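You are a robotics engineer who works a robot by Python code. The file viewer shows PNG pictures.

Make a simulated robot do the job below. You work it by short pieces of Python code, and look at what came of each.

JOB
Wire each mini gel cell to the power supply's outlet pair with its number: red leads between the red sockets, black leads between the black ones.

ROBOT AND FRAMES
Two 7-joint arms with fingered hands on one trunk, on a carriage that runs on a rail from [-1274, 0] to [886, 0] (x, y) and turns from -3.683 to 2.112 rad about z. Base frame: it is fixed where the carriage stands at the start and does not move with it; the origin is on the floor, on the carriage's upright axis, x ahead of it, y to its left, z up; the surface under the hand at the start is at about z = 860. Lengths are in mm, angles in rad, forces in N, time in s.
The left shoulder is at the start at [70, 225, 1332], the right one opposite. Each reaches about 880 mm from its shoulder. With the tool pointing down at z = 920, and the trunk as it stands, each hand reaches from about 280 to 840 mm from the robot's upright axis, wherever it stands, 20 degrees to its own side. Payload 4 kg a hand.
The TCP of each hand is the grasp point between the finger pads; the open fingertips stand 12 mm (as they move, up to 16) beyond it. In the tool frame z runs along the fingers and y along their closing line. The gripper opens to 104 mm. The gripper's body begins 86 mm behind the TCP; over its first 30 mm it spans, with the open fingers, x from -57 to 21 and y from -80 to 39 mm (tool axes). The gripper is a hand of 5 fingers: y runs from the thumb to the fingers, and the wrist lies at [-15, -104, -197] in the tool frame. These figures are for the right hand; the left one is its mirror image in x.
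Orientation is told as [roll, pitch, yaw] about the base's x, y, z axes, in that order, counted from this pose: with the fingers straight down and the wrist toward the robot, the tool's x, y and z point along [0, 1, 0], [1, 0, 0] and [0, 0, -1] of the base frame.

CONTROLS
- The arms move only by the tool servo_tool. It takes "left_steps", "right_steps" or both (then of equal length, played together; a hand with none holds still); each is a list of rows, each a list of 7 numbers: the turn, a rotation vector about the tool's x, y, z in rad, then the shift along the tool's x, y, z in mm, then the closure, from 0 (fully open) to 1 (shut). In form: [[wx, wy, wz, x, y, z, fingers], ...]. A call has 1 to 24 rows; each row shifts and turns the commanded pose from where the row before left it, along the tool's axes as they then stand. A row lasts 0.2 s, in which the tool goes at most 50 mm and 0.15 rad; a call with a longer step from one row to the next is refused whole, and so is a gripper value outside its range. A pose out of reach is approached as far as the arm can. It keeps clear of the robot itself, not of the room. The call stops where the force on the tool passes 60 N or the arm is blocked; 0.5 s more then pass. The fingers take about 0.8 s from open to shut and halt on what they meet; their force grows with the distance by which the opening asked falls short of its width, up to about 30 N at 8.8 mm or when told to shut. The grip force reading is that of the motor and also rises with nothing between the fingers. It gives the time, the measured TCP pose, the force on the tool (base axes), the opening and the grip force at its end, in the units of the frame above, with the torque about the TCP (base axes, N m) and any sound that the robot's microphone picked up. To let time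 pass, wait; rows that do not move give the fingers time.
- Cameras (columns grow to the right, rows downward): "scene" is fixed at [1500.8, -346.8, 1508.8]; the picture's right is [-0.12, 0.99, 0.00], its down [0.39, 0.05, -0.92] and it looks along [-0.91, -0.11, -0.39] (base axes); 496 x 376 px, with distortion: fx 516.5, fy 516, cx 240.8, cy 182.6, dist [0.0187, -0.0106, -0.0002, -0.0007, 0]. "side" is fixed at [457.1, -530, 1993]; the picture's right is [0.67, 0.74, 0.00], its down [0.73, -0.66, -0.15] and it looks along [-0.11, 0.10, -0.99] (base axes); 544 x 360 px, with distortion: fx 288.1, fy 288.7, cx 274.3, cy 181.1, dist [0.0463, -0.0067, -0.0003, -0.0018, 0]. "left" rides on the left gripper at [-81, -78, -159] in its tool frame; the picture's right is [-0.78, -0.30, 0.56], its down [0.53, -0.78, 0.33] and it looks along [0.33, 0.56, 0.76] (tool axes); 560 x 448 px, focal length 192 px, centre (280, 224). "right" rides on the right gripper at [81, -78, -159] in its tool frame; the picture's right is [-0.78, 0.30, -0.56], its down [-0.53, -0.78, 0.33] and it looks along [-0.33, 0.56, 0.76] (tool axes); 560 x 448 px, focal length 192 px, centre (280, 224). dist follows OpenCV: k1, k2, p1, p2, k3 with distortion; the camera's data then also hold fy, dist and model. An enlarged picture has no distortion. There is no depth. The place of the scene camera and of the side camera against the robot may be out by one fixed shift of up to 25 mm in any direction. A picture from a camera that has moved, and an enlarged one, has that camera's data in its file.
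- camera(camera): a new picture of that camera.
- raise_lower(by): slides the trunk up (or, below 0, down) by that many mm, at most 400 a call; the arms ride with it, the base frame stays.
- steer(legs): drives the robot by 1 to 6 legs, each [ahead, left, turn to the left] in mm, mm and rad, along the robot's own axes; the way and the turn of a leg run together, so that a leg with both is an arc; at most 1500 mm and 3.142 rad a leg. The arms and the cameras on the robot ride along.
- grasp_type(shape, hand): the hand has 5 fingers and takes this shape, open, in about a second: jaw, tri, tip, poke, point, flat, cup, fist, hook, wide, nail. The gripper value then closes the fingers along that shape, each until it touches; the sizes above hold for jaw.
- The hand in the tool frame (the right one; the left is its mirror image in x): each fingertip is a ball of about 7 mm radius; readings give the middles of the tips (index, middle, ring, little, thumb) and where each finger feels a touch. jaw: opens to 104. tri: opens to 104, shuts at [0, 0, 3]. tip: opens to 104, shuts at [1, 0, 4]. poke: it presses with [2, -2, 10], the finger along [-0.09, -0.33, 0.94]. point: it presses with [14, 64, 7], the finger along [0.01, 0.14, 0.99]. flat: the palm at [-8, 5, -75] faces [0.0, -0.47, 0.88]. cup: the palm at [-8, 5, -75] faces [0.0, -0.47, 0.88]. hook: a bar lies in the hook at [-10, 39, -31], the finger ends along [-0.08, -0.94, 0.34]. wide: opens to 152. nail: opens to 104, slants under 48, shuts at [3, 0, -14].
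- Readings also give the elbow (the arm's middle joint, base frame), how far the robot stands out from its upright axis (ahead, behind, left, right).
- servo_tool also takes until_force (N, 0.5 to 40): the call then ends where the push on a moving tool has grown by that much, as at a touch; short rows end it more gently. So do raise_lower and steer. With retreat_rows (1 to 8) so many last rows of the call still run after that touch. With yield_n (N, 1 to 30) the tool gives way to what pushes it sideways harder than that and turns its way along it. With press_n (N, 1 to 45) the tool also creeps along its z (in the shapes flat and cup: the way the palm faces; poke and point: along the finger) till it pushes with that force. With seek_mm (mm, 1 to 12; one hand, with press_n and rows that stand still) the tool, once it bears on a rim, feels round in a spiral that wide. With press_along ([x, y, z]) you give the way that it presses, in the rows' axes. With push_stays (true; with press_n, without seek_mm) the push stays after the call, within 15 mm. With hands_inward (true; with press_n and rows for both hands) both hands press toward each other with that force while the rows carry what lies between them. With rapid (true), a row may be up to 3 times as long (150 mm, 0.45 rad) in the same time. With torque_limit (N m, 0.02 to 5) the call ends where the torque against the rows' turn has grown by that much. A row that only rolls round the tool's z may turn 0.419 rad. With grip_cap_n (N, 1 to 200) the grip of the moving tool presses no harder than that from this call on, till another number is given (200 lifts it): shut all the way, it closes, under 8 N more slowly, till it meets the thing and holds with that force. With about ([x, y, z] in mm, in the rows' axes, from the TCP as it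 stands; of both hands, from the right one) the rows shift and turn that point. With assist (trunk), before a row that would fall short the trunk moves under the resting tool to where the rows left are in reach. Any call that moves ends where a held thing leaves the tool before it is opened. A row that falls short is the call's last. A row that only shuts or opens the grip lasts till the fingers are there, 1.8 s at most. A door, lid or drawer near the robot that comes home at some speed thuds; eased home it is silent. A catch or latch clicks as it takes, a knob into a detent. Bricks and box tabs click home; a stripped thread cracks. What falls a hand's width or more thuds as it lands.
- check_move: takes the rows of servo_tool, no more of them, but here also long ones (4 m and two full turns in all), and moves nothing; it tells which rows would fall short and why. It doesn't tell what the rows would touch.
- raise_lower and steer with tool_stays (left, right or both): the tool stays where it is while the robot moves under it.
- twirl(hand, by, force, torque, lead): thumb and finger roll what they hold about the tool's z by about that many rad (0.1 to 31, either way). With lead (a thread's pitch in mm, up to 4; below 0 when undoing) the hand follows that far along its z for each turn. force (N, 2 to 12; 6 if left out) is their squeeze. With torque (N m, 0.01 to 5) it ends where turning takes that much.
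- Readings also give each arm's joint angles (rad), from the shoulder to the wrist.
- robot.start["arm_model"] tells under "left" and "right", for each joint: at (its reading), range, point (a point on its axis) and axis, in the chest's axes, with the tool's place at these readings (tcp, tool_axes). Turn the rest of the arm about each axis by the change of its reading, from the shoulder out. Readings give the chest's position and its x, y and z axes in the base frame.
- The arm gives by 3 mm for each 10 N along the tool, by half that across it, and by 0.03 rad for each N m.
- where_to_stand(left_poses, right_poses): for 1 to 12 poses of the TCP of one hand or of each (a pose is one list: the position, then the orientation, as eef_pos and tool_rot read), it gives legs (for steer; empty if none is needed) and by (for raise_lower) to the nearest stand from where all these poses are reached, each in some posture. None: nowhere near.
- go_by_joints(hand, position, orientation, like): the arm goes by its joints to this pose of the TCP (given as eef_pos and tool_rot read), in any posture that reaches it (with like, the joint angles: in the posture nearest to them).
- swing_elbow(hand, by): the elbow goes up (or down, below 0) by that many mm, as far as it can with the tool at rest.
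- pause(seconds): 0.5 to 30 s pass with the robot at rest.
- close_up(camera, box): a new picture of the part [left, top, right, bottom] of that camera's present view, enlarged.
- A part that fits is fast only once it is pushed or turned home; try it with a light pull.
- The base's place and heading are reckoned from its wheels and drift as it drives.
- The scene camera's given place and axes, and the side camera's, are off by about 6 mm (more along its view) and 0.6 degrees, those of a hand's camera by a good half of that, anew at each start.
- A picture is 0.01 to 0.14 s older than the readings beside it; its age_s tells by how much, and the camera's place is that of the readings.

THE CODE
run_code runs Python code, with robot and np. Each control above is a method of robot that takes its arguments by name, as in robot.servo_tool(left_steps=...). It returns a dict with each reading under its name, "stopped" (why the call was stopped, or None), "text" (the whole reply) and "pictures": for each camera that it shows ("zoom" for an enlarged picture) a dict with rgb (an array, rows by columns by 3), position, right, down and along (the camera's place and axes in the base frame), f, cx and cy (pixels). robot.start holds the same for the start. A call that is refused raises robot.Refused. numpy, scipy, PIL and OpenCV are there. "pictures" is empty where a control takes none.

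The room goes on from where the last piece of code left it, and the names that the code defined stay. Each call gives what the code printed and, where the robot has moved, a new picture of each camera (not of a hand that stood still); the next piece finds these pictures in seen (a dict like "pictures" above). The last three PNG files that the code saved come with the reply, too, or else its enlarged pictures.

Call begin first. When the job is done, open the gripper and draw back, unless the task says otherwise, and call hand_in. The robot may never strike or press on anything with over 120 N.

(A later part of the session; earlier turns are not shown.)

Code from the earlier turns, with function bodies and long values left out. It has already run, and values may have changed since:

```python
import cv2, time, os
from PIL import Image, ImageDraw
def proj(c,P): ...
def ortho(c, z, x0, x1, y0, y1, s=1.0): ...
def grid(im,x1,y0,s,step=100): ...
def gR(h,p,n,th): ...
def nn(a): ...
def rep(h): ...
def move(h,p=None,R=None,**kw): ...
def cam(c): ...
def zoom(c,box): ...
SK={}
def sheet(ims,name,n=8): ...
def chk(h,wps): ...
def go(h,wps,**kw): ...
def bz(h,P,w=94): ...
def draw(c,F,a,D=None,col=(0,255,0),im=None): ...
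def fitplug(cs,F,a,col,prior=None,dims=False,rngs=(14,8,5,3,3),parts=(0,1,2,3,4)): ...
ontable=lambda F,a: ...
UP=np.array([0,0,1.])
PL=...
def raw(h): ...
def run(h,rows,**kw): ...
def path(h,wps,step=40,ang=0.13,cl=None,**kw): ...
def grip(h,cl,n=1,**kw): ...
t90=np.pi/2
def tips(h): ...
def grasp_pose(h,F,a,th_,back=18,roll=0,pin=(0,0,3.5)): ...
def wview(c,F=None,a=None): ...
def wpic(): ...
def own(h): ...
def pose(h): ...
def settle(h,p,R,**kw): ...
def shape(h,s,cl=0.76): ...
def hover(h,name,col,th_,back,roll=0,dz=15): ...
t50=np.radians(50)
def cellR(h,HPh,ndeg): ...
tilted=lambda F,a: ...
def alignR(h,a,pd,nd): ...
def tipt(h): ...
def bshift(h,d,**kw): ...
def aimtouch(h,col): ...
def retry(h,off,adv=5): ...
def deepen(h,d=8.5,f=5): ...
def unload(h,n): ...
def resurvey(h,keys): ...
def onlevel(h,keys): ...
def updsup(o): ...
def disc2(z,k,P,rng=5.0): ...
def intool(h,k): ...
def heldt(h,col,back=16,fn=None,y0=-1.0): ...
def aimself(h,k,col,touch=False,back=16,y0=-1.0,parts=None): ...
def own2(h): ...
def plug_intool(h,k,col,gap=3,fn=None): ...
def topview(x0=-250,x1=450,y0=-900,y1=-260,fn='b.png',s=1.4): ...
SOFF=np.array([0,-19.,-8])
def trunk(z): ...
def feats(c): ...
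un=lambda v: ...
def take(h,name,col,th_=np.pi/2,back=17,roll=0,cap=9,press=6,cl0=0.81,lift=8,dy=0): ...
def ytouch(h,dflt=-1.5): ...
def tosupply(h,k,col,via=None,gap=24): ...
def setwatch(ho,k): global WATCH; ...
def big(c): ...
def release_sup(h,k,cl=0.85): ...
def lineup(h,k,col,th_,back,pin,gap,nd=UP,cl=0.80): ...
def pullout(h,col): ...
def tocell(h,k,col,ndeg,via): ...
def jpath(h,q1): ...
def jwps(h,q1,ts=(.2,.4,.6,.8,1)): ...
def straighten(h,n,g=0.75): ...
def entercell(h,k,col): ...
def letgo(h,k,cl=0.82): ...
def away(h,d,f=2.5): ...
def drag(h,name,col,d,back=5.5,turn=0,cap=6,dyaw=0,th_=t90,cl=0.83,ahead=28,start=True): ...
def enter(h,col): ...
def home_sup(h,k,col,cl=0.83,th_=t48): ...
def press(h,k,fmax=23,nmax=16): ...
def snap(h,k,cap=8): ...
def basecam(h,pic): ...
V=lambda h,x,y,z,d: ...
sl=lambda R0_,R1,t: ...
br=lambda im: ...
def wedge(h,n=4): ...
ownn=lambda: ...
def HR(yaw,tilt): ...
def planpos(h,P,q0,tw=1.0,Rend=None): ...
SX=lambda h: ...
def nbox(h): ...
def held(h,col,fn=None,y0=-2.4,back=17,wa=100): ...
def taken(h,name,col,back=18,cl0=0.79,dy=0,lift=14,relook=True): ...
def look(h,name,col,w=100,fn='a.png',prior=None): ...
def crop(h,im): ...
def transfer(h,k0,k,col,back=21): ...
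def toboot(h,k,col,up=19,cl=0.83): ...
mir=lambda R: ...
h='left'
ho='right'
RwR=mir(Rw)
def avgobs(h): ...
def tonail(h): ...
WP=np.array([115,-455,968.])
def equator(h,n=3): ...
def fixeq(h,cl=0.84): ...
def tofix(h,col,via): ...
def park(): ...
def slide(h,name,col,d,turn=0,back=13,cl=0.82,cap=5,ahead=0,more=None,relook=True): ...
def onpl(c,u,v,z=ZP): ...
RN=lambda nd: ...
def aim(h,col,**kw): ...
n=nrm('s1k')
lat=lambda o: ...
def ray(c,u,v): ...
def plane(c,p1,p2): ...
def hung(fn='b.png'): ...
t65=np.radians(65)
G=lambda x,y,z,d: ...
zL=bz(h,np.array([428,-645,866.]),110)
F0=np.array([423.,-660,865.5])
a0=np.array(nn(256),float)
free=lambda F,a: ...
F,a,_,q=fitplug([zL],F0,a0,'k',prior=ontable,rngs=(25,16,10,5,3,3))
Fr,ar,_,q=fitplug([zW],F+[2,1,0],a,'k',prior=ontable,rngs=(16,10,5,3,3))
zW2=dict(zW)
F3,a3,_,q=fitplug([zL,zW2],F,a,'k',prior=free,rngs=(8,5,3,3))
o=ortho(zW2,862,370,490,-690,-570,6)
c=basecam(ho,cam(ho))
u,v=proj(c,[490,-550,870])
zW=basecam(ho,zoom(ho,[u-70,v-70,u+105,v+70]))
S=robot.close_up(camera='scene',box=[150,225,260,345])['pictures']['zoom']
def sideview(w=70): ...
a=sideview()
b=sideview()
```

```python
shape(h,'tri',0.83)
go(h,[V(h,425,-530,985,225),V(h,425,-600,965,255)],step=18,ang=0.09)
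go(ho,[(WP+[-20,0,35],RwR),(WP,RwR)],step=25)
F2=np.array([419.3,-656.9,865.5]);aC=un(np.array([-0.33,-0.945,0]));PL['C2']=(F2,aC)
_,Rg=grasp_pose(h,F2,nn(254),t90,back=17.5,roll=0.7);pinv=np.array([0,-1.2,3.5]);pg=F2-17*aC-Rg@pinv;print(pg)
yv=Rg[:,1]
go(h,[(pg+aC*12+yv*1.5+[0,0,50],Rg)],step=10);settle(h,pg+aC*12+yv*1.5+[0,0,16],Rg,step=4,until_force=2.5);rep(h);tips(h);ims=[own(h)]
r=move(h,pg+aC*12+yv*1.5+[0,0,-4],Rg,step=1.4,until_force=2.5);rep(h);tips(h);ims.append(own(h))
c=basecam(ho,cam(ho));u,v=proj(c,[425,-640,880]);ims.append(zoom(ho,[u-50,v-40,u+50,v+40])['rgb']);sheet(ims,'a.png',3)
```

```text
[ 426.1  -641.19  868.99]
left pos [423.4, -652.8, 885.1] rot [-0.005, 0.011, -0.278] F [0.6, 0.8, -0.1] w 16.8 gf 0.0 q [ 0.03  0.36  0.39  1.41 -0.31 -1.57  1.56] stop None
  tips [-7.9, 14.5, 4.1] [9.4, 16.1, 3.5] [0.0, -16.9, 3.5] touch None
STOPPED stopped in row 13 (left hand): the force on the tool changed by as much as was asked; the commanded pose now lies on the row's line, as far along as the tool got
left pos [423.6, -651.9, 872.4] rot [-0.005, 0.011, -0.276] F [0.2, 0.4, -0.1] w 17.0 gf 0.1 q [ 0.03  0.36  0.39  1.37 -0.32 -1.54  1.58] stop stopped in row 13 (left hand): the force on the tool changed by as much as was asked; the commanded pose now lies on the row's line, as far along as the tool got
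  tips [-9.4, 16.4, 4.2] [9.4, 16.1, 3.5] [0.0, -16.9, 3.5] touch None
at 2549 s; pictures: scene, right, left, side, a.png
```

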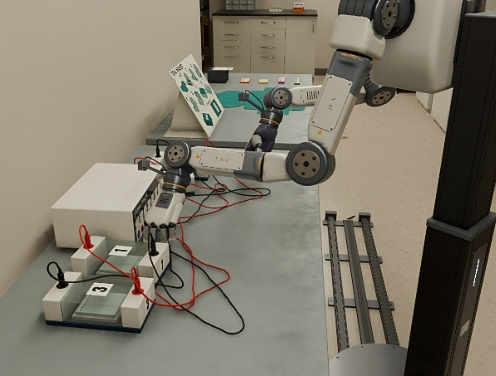

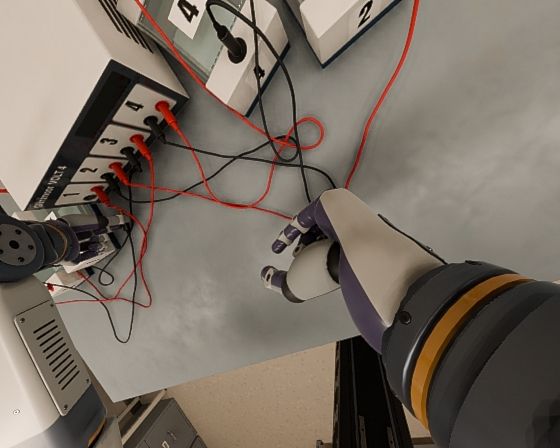

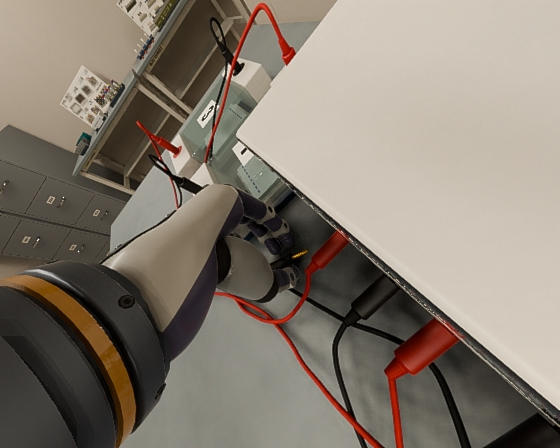

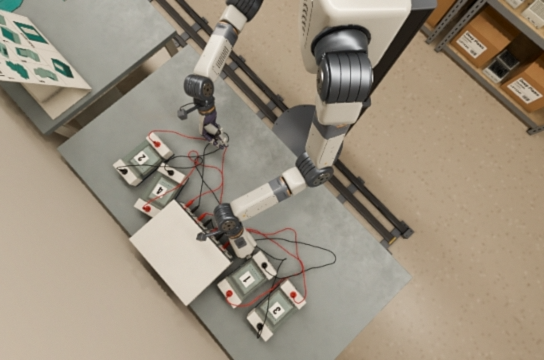

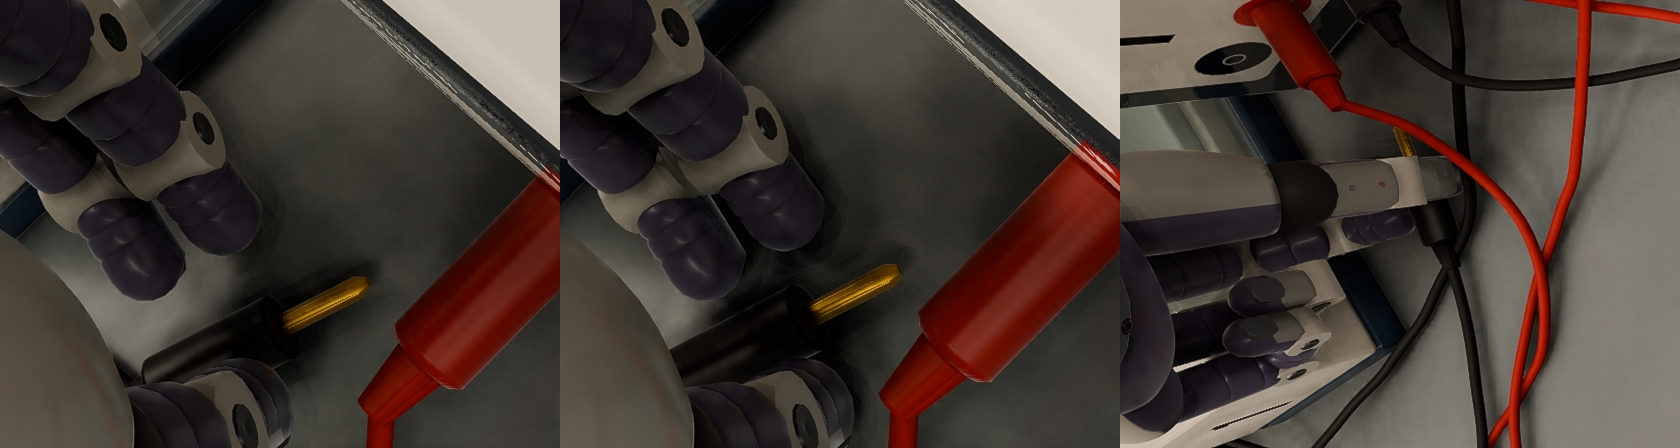

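```python
p,R=pose(h);r=path(h,[(p-aC*11.5+[0,0,-0.3],R),(p-aC*11.5-yv*1.5+[0,0,-0.3],R)],step=2,until_force=4);rep(h);tips(h);ims=[own(h)]
dn=(pose(h)[1].T@-UP).tolist()
r=run(h,[[0,0,0,0,0,0,0.83]]*4,press_n=5,press_along=dn);rep(h);tips(h);ims.append(own(h))
c=basecam(ho,cam(ho));u,v=proj(c,[425,-640,880]);ims.append(zoom(ho,[u-50,v-40,u+50,v+40])['rgb']);sheet(ims,'a.png',3)
```

```text
left pos [426.8, -641.9, 871.8] rot [-0.005, 0.011, -0.276] F [0.0, 0.3, 0.5] w 17.4 gf 0.0 q [-0.    0.35  0.39  1.42 -0.32 -1.54  1.58] stop None
  tips [-7.3, 15.3, 4.3] [9.4, 16.1, 3.5] [0.0, -16.9, 3.5] touch [[-7.6, 17.3, 11.9], None, None, None, [-2.1, -19.8, 11.6]]
left pos [426.4, -641.9, 871.4] rot [-0.007, 0.01, -0.276] F [0.55, 0.2, 3.71] w 21.1 gf 0.1 q [-0.    0.34  0.39  1.41 -0.32 -1.54  1.58] stop None
  tips [-8.8, 14.8, 4.3] [9.4, 16.1, 3.5] [-0.5, -16.3, 1.7] touch [[-6.0, 16.7, 12.0], [13.0, 13.8, 11.9], None, None, None]
at 2552 s; pictures: scene, left, side, a.png
```

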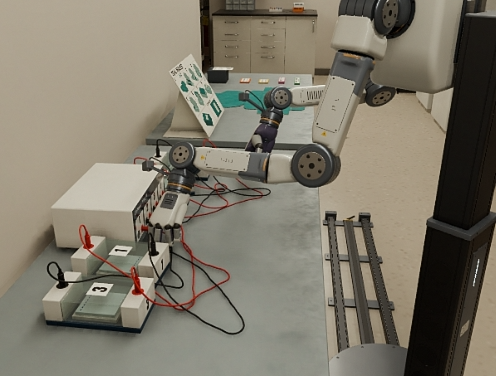

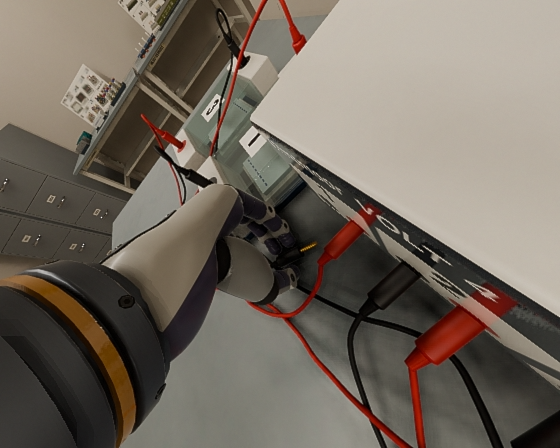

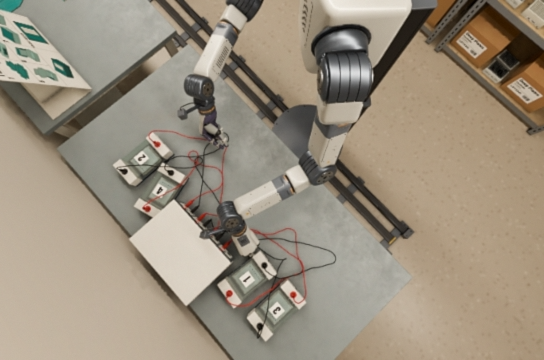

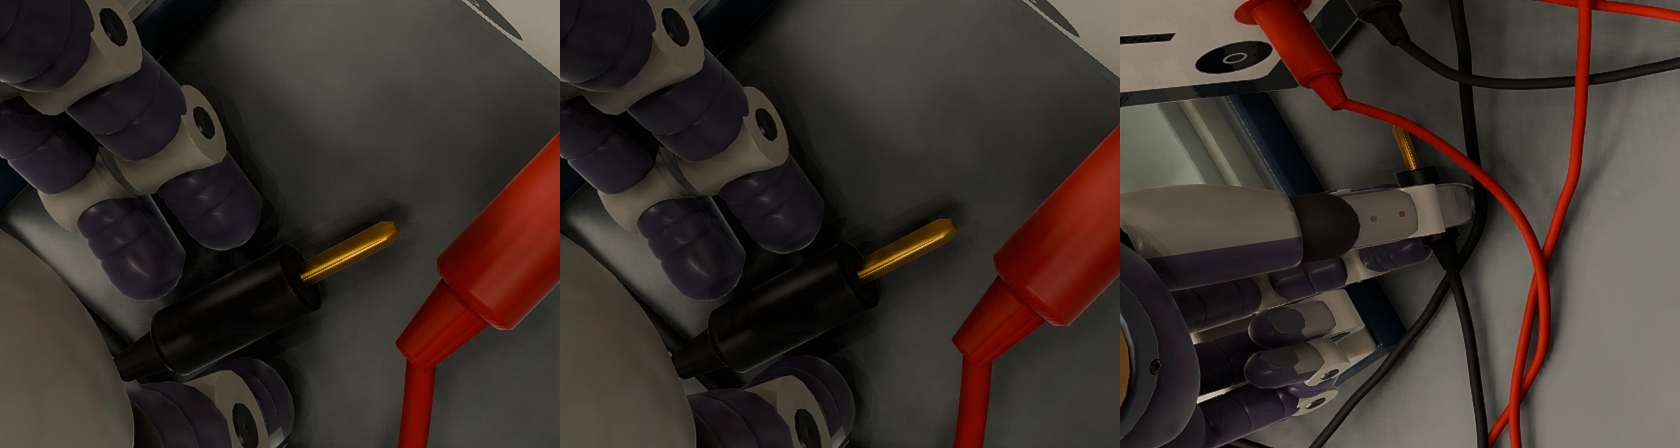

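```python
r=run(h,[[0,0,0,0,0,0,1.0]]*3,press_n=7,press_along=dn,grip_cap_n=8);tips(h)
VV=lambda x,y,z,d:(np.array([x,y,z],float),gR(h,nn(d),UP,t90))
r=path(h,[VV(427,-641,877,254),VV(429,-632,883,254),VV(428,-596,884,252),VV(405,-552,883,238),VV(365,-515,877,218),VV(350,-505,873.5,212)],step=12,ang=0.1);rep(h);tips(h)
Image.fromarray(own(h)).save('a.png')
```

```text
tips [-9.2, 8.1, 4.1] [8.4, 8.5, 3.7] [0.3, -13.7, 2.4] touch [[-7.7, 4.8, 5.2], [8.6, 4.2, 4.7], None, None, [0.5, -7.7, 5.0]]
left pos [350.8, -504.8, 872.1] rot [0.002, 0.002, -1.017] F [0.0, 0.1, 1.3] w 4.1 gf 7.5 q [-0.51  0.29  0.16  1.95 -0.29 -1.27  1.33] stop None
  tips [-9.2, 8.1, 4.1] [7.7, 8.5, 4.2] [0.3, -13.7, 2.4] touch [[-9.7, 2.7, 5.2], [8.1, 3.1, 4.6], None, None, [0.4, -7.8, 5.6]]
at 2558 s; pictures: scene, left, side, a.png
```

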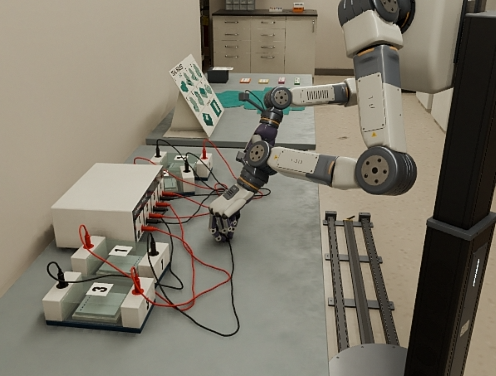

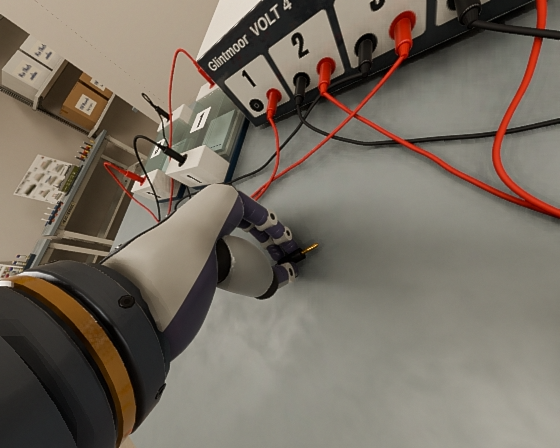

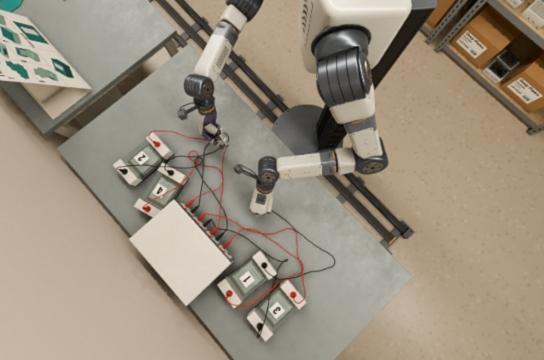

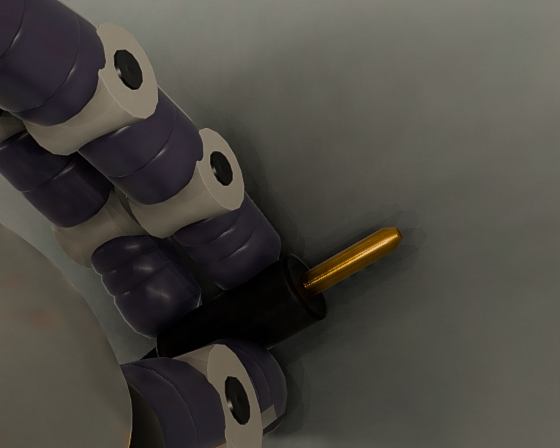

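```python
grip(h,0.82,3);p,R=pose(h);PL['C2']=(p+R@np.array([-16.5,-2,6.5]),R@np.array([-1.,0,0]));bshift(h,[0,0,18],step=5)
look(h,'C2','k',fn='c.png');bshift(h,[0,0,45],step=15);shape(h,'nail',0.89)
ROLL=np.radians(29);nr=np.array([np.sin(ROLL),0,np.cos(ROLL)])
Rr=gR(h,[0,-1,0],nr,np.radians(87));tp=np.array([-37.8,-2,-10.5])
pk=lambda gap:SK['s1k']+[0,gap,0]-Rr@tp
wps=[V(h,385,-570,935,245),(pk(50)+[0,0,18],Rr),(pk(26),Rr)]
print(chk(h,wps+[(pk(-8),Rr)])['text'][:200],pk(26))
go(h,wps[:2],step=12,ang=0.08);r=path(h,[wps[2]],step=3,until_force=2.5);rep(h)
setwatch(ho,'s1k');ims=[wview(wpic())]
for g in (6,-7):
    r=path(h,[(pk(g),Rr)],step=2,until_force=2.5);grip(h,0.89,2);rep(h);ims.append(wview(wpic()))
    if r['stopped']:break
sheet(ims,'a.png',3)
zs=robot.close_up(camera='scene',box=[115,175,215,275]);Image.fromarray(zs['pictures']['zoom']['rgb']).save('b.png')
```

```text
C2 [ 333.16 -511.14  865.5 ] [-86.49 -50.2    0.03] (74, 0.6910919940063436)
every row is in reach
left fingertips at the last pose, as now bent (base frame): [[427.0, -678.0, 894.0], [428.0, -665.0, 931.0], [429.0, -648.0, 938.0], [430.0, -636.0, 945.0], [404.0, -678.0, 908.0 [ 410.44 -643.38  887.6 ]
left pos [409.8, -642.4, 888.8] rot [-0.051, 0.504, -0.004] F [-0.3, 0.7, -0.2] w 11.7 gf 0.0 q [ 0.07  0.3   0.73  1.43  0.04 -1.63  1.52] stop None
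disc off [1.92 0.   0.91] 10.21 90
left pos [410.5, -664.2, 887.6] rot [-0.053, 0.505, -0.006] F [0.1, 0.36, 0.07] w 11.7 gf 0.1 q [ 0.12  0.34  0.72  1.34  0.03 -1.61  1.52] stop None
left pos [411.4, -676.5, 887.8] rot [-0.052, 0.505, 0.006] F [0.44, -0.28, 0.27] w 11.7 gf 0.1 q [ 0.16  0.36  0.71  1.28  0.02 -1.59  1.53] stop None
at 2578 s; pictures: scene, left, side, w.png, a.png, b.png
```

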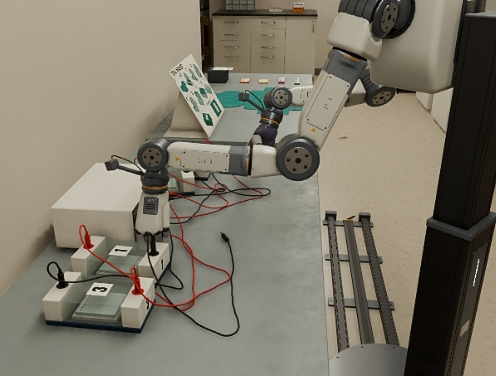

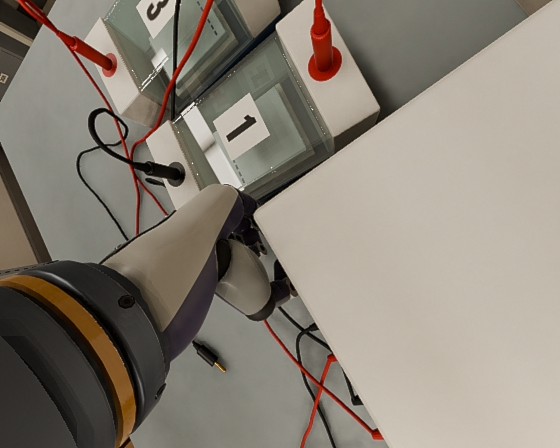

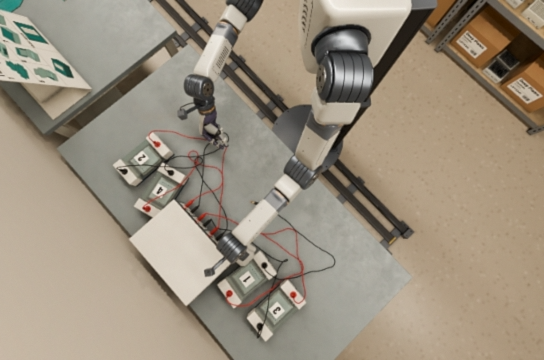

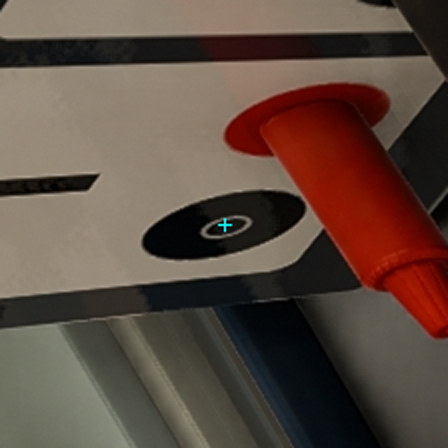

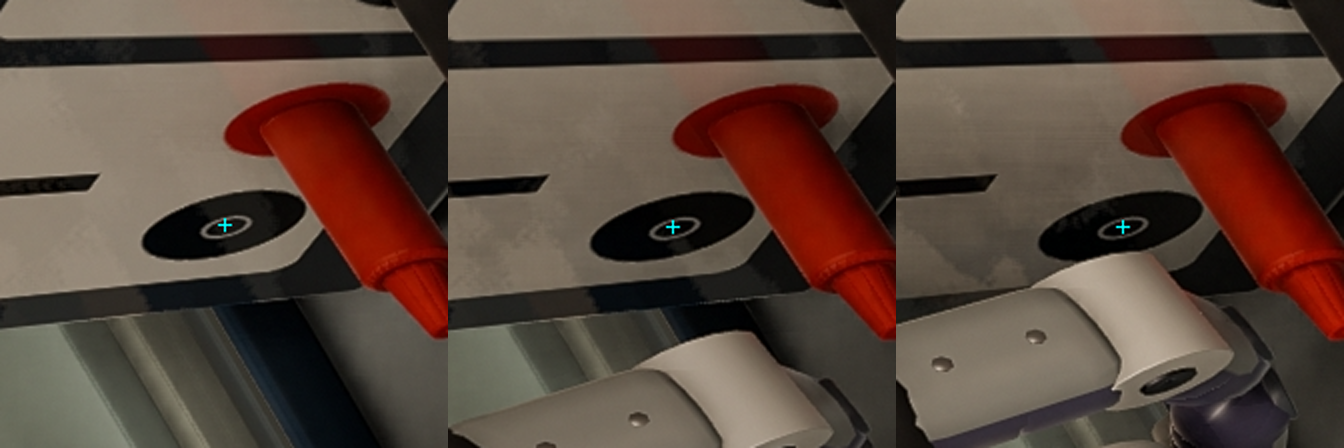

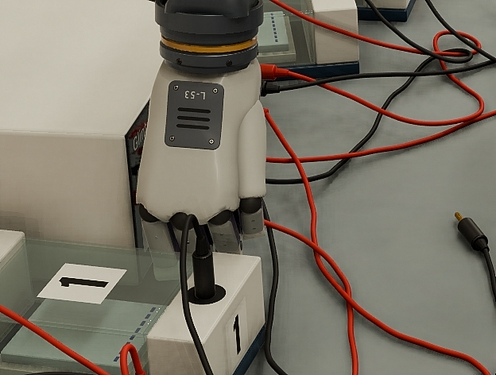

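```python
grip(h,0.83,3);rep(h);tips(h)
r=bshift(h,nr*22+[0,3,0],step=3,until_force=2.5);rep(h)
assert not r['stopped']
go(h,[(pk(50)+[0,0,45],Rr),V(h,385,-560,945,240),V(h,352,-502,930,212)],step=12,ang=0.08,cl=0.79)
taken(h,'C2','k')
```

```text
left pos [409.4, -677.6, 887.7] rot [-0.052, 0.503, 0.006] F [-1.35, 0.1, -0.26] w 17.4 gf 0.0 q [ 0.16  0.36  0.71  1.28  0.02 -1.59  1.53] stop None
  tips [-3.3, 15.9, -13.7] [8.6, -4.3, -47.1] [-2.8, -17.0, -15.1] touch [[-7.1, 46.3, -60.8], None, None, None, None]
left pos [411.4, -675.6, 890.7] rot [-0.05, 0.502, 0.007] F [-2.5, 1.5, -0.3] w 18.3 gf 0.0 q [ 0.16  0.36  0.71  1.29  0.02 -1.6   1.53] stop stopped in row 4 (left hand): the force on the tool changed by as much as was asked; the commanded pose now lies on the row's line, as far along as the tool got
Traceback (most recent call last):
  File "code295", line 3, in <module>
    assert not r['stopped']
           ^^^^^^^^^^^^^^^^
AssertionError
at 2580 s; pictures: scene, left, side
```

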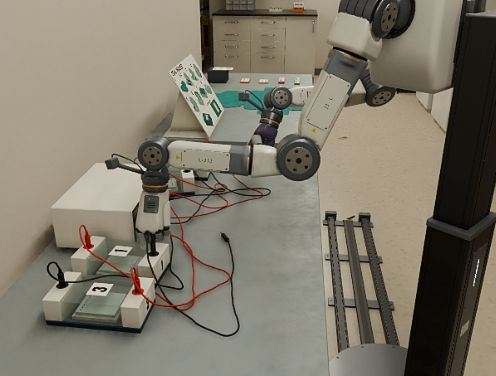

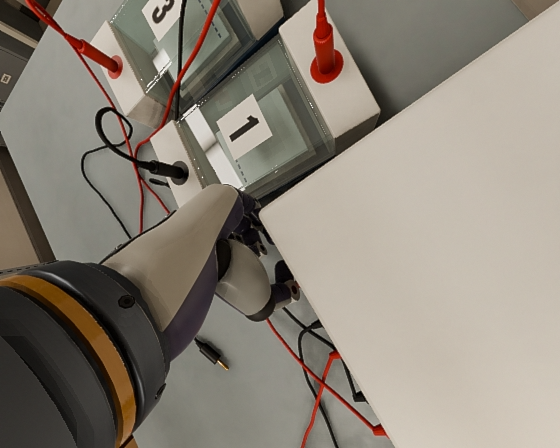

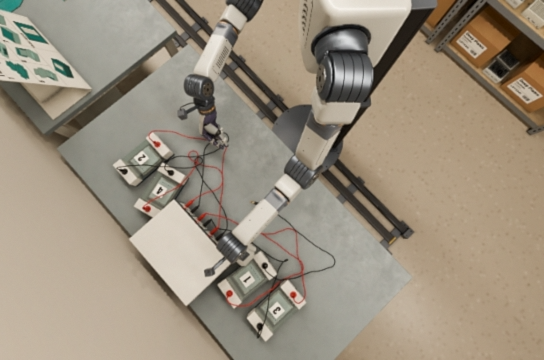

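```python
bshift(h,[-3,0,1],step=1);grip(h,0.89,2)
ROLL=np.radians(25.5);nr=np.array([np.sin(ROLL),0,np.cos(ROLL)]);Rr=gR(h,[0,-1,0],nr,np.radians(87))
r=path(h,[(pk(0)+[0,0,3],Rr),(pk(-7),Rr)],step=1.5,ang=0.02,until_force=2.5);grip(h,0.89,2);rep(h);tips(h);ims=[wview(wpic())]
grip(h,0.84,3);rep(h);tips(h);ims.append(wview(wpic()))
r=bshift(h,[0,2,22],step=3,until_force=2.5);rep(h);tips(h);sheet(ims,'a.png',2)
```

```text
left pos [411.0, -675.0, 887.7] rot [-0.048, 0.453, -0.003] F [0.42, 0.01, -0.3] w 11.5 gf 0.1 q [ 0.16  0.36  0.68  1.29 -0.02 -1.59  1.55] stop None
  tips [-3.2, 13.1, -13.4] [8.6, -4.2, -47.9] [-3.1, -13.5, -14.7] touch None
left pos [410.2, -675.7, 887.0] rot [-0.048, 0.453, -0.003] F [0.13, 0.16, 0.01] w 16.1 gf 0.0 q [ 0.16  0.36  0.68  1.29 -0.02 -1.59  1.55] stop None
  tips [-3.2, 15.0, -12.7] [8.6, -4.2, -47.9] [-3.0, -15.3, -15.0] touch None
left pos [410.6, -673.6, 909.8] rot [-0.048, 0.453, -0.003] F [-0.1, 0.0, 0.2] w 16.1 gf 0.0 q [ 0.16  0.36  0.69  1.36 -0.02 -1.67  1.54] stop None
  tips [-3.2, 15.0, -12.7] [8.6, -4.2, -47.9] [-3.0, -15.3, -15.0] touch None
at 2588 s; pictures: scene, left, side, a.png
```

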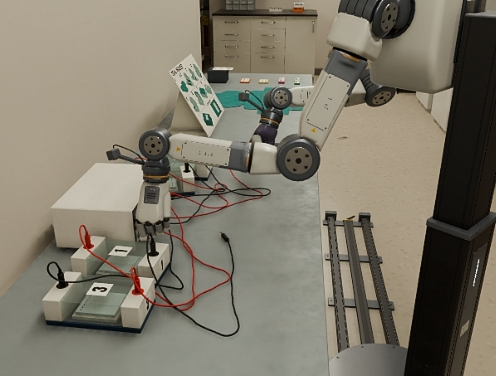

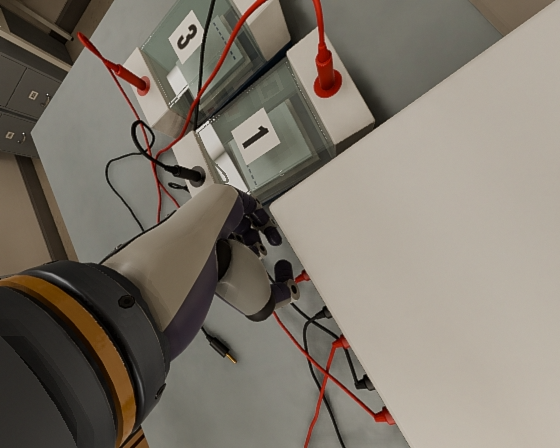

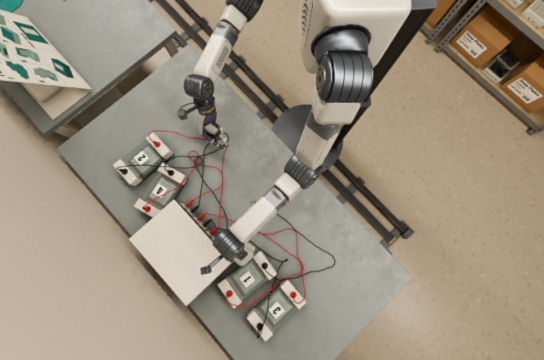

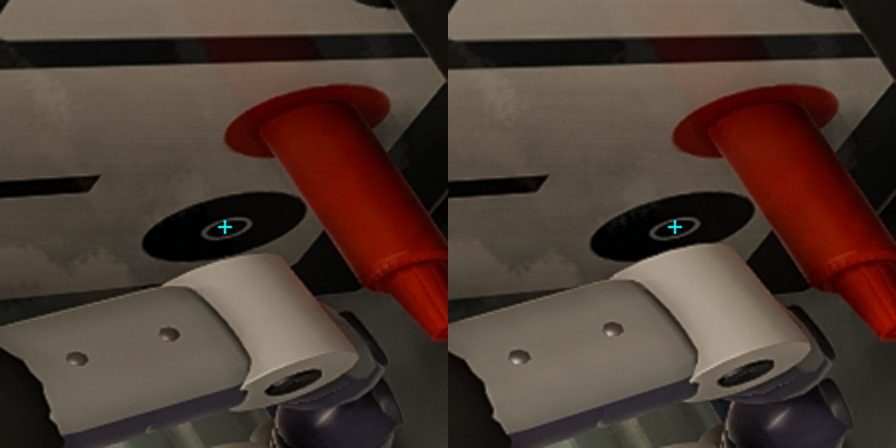

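```python
go(h,[(pk(50)+[0,0,55],Rr),V(h,385,-560,950,240),V(h,352,-502,930,212)],step=12,ang=0.08)
grip(h,0.79,3);taken(h,'C2','k')
```

```text
C2 [ 334.1  -510.46  865.5 ] [-86.35 -50.43   0.03] (73, 0.7172626433074943)
STOPPED stopped in row 12 (left hand): the force on the tool changed by as much as was asked; the commanded pose now lies on the row's line, as far along as the tool got
left pos [352.3, -500.3, 853.5] rot [0.0, 0.0, -1.038] F [-0.3, 0.1, 0.7] w 22.1 gf 0.1 q [-0.52  0.28  0.15  1.9  -0.31 -1.2   1.34] stop stopped in row 12 (left hand): the force on the tool changed by as much as was asked; the commanded pose now lies on the row's line, as far along as the tool got
  tips [-1.5, 18.0, -13.2] [8.6, -4.2, -47.9] [-1.7, -19.1, -15.2] touch [[-6.1, 14.3, -7.1], None, None, None, None]
left pos [352.6, -499.6, 852.6] rot [0.001, -0.001, -1.038] F [0.19, 0.23, 2.86] w 8.5 gf 5.1 q [-0.52  0.28  0.15  1.89 -0.32 -1.2   1.34] stop None
  tips [-3.9, 8.8, -15.8] [9.0, -4.9, -55.3] [-3.2, -13.4, -15.5] touch [[-5.2, 7.8, -10.7], None, None, None, [-3.1, -7.0, -14.3]]
left pos [351.0, -499.5, 865.7] rot [-0.001, 0.002, -1.039] F [-0.3, -0.5, 0.1] w 7.6 gf 5.3 q [-0.53  0.28  0.16  1.94 -0.3  -1.24  1.32] stop None
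  tips [-3.8, 10.7, -14.3] [9.7, -3.4, -56.7] [-3.2, -13.4, -15.5] touch [[-2.5, 4.1, -14.5], None, None, None, [-3.6, -7.0, -14.2]]
held F [-20.59  -2.15 -11.25] a [-99.87  -4.95   0.98] tip [-38.57  -3.04 -11.07] (73, 0.6180843851551653)
at 2604 s; pictures: scene, left, side, a.png, b.png
```

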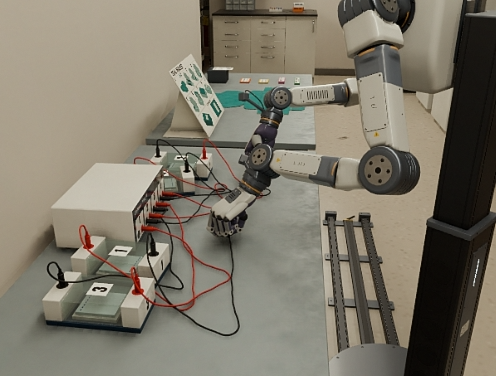

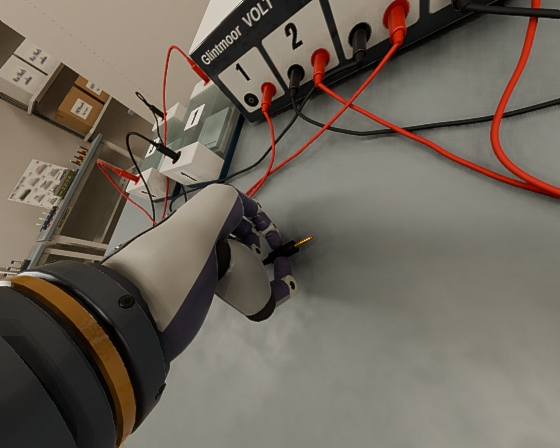

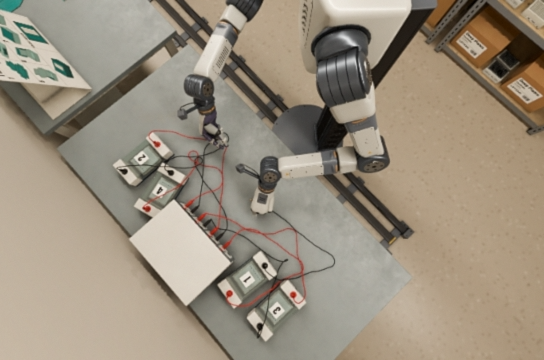

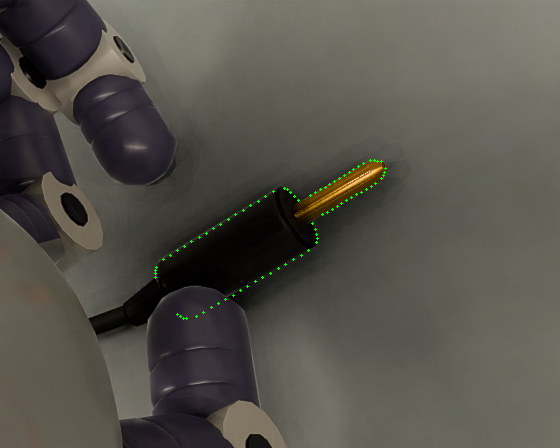

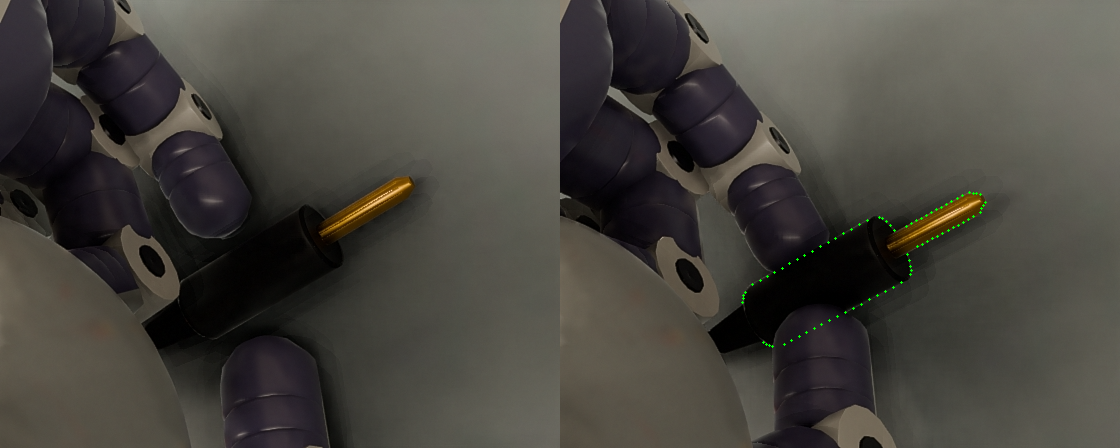

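```python
Rk=alignR(h,un(np.array([-1,-0.035,0.03])),[0,-1,0],nr);pk2=lambda gap:SK['s1k']+[0,gap,0]-Rk@tipt(h)
go(h,[V(h,355,-505,915,212),V(h,385,-560,930,242),(pk2(50)+[0,0,20],Rk)],step=10,ang=0.06)
r=path(h,[(pk2(26),Rk)],step=3,until_force=2.5);rep(h);tips(h)
im=held(h,'k',y0=ytouch(h),back=18);Image.fromarray(im).save('b.png')
setwatch(ho,'s1k');off,im=aim(h,'k');ims=[im]
r=bshift(h,-lat(off)*.7+n*(6-off@n),step=2,hold=1,until_force=2.5);rep(h);tips(h)
off,im=aim(h,'k');ims.append(im);sheet(ims,'a.png',2)
```

```text
left pos [410.1, -640.4, 887.4] rot [-0.014, 0.448, 0.038] F [0.9, -0.6, 0.1] w 7.5 gf 5.0 q [ 0.09  0.3   0.7   1.41 -0.03 -1.67  1.56] stop None
  tips [-4.0, 8.9, -13.9] [9.7, -3.4, -56.7] [-2.2, -13.4, -14.6] touch [[-4.1, 3.8, -13.7], None, None, None, [-3.2, -7.4, -14.0]]
held F [-20.85  -3.24 -12.13] a [-99.55  -9.46  -0.59] tip [-38.77  -4.94 -12.23] (72, 0.42129619754661185)
disc off [1.94 0.   0.89] 10.21 90
tip-socket [-6.06 29.34  5.67] kin [-1.6  26.61  1.74] a [ -7.27 -99.49   7.01] (35, 0.3806219914798459)
  depth-fixed [-0.96 26.9   2.58]
left pos [412.5, -660.2, 884.9] rot [-0.014, 0.448, 0.04] F [-0.8, -0.1, 0.1] w 7.5 gf 4.5 q [ 0.15  0.34  0.69  1.32 -0.04 -1.64  1.56] stop None
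  tips [-4.0, 8.9, -13.9] [9.7, -3.4, -56.7] [-2.2, -13.4, -14.6] touch [[-3.7, 3.6, -13.9], None, None, None, [-3.0, -6.8, -13.7]]
tip-socket [-2.3   7.96  1.5 ] kin [-0.34  6.68 -0.45] a [ -4.91 -99.68   6.38] (32, 0.36634253542664474)
  depth-fixed [0.02 6.74 0.09]
at 2615 s; pictures: scene, left, side, b.png, w.png, a.png
```

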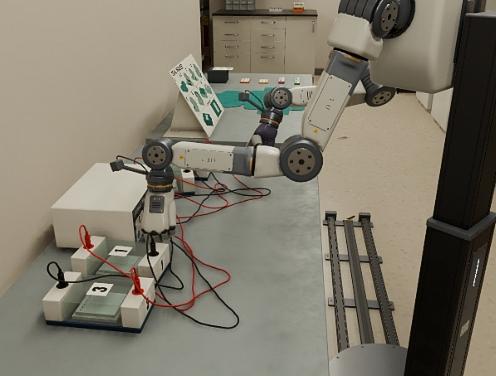

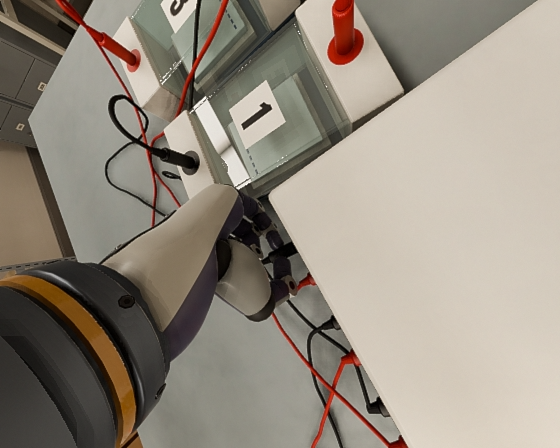

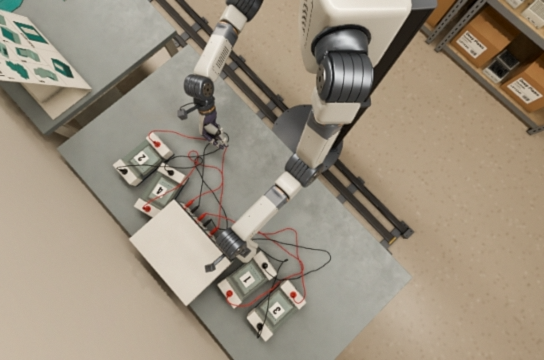

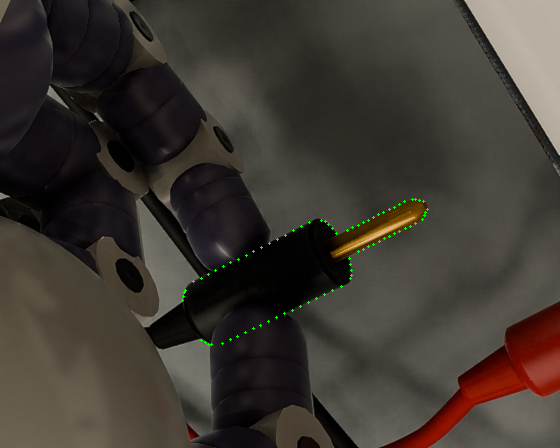

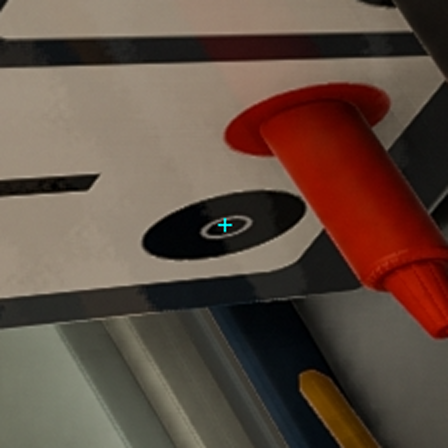

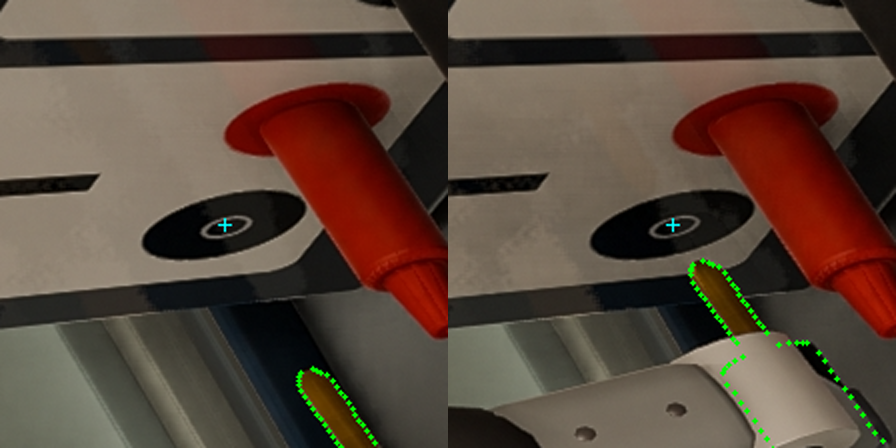

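```python
r=bshift(h,-n*(6.7+10),step=1,until_force=2.8);rep(h);tips(h);p,R=raw(h);dep=-(p+R@tipt(h)-SK['s1k'])@n;print('dep',dep);ims=[big(wpic())]
if dep>4:
    deepen(h,4,3.5);p,R=raw(h);print('dep',-(p+R@tipt(h)-SK['s1k'])@n);ims.append(big(wpic()))
sheet(ims,'a.png',2)
```

```text
left pos [413.3, -673.3, 886.5] rot [-0.016, 0.448, 0.038] F [0.0, 1.2, 0.0] w 7.2 gf 5.0 q [ 0.18  0.36  0.69  1.26 -0.04 -1.62  1.56] stop stopped in row 14 (left hand): the force on the tool changed by as much as was asked; the commanded pose now lies on the row's line, as far along as the tool got
  tips [-4.0, 8.9, -13.9] [9.7, -3.4, -56.7] [-2.4, -12.7, -14.8] touch [[-2.9, 4.2, -13.4], None, None, None, [-2.6, -6.4, -13.6]]
dep 5.222764185149799
left pos [412.5, -676.0, 886.4] rot [-0.016, 0.448, 0.038] F [-0.33, 3.74, 0.32] w 7.2 gf 5.1 q [ 0.19  0.37  0.68  1.25 -0.04 -1.62  1.56] stop None
  tips [-4.0, 8.9, -13.9] [9.7, -3.4, -56.7] [-1.8, -13.0, -14.4] touch [[-3.5, 4.5, -12.8], None, None, None, [-2.4, -7.5, -13.1]]
dep 7.922764185149845
at 2619 s; pictures: scene, left, side, a.png
```

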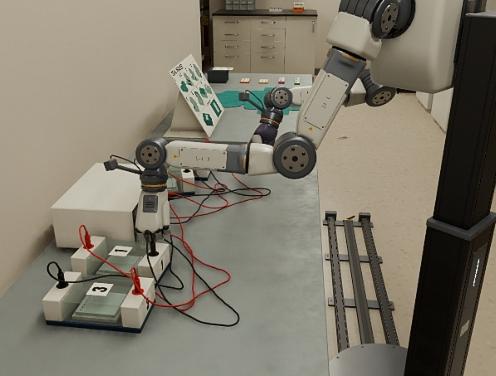

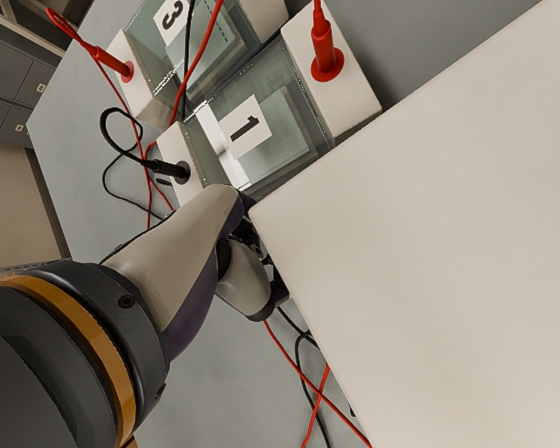

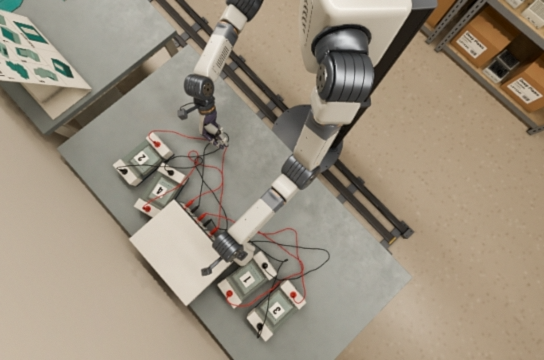

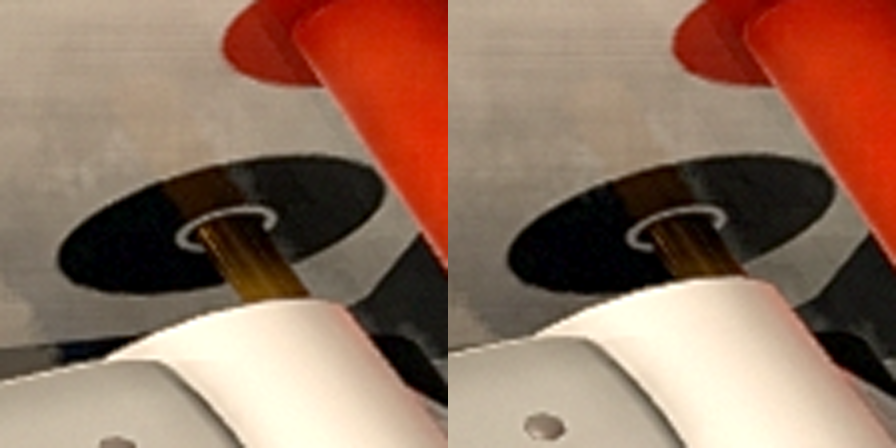

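```python
deepen(h,2.5,2.5);p,R=raw(h);print('dep',-(p+R@tipt(h)-SK['s1k'])@n)
unload(h,n);grip(h,0.84,3);rep(h);tips(h)
r=bshift(h,[0,2,22],step=3,until_force=3);rep(h);Image.fromarray(wview(wpic())).save('w.png')
assert not r['stopped']
go(h,[(raw(h)[0]+[-3,25,22],Rk),(SK['s1k']+[0,80,72],gR(h,[0,-1,0],UP,np.radians(65)))],step=12,ang=0.08)
shape(h,'tip',0.85);lineup(h,'s1k','k',t50,20,(0.6,-1.0,3.3),10,cl=0.85);tips(h)
```

```text
left pos [412.4, -679.8, 886.7] rot [-0.016, 0.448, 0.038] F [-0.22, 3.22, 0.58] w 7.0 gf 4.8 q [ 0.2   0.37  0.68  1.24 -0.04 -1.61  1.55] stop None
  tips [-4.0, 8.9, -13.9] [9.7, -3.4, -56.7] [-1.8, -13.0, -14.4] touch [[-0.8, 4.0, -10.9], None, None, None, [-2.6, -7.3, -13.8]]
dep 11.7227641851498
left pos [411.8, -679.6, 886.5] rot [-0.014, 0.448, 0.038] F [-0.18, 0.34, 0.35] w 16.8 gf 0.0 q [ 0.2   0.37  0.68  1.24 -0.04 -1.61  1.56] stop None
  tips [-3.3, 15.3, -13.6] [8.8, -4.2, -48.3] [-2.2, -15.8, -14.8] touch None
left pos [412.6, -676.3, 909.4] rot [-0.014, 0.448, 0.038] F [-0.3, 1.4, 0.4] w 16.8 gf 0.0 q [ 0.19  0.37  0.69  1.32 -0.04 -1.68  1.55] stop None
socket in tool [-17.28  -1.18  35.02] kin [-16.11  -0.94  35.04] r 10.04 84
plug in tool F [-7.03 -1.5  26.55] a(base) [  1.9  -99.98   0.37] (34, 0.45111684119783646) gap 13.3
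socket in tool [-26.59  -0.7   24.5 ] kin [-25.46  -0.52  25.17] r 10.06 84
plug in tool F [-16.34  -0.72  16.64] a(base) [ -0.08 -99.95   3.13] (50, 1.1863273720146952) gap 12.9
rest [-0.01  0.24  0.98]
socket in tool [-27.17  -0.42  23.84] kin [-25.68  -0.91  23.86] r 10.05 84
plug in tool F [-16.87  -0.45  15.93] a(base) [ -0.08 -99.95   3.08] (50, 1.1732283447774126) gap 13.0
rest [-0.55  0.52  0.27]
left pos [415.9, -671.6, 900.8] rot [-0.697, 0.0, -0.002] F [-0.2, 0.3, 0.5] w 14.7 gf 0.0 q [-0.14  0.24  0.34  1.54 -0.62 -1.24  2.35] stop None
  tips [0.2, 14.0, 3.7] [9.3, -4.2, -47.1] [0.0, -16.3, 2.9] touch None
at 2636 s; pictures: scene, left, side, w.png, b.png
```

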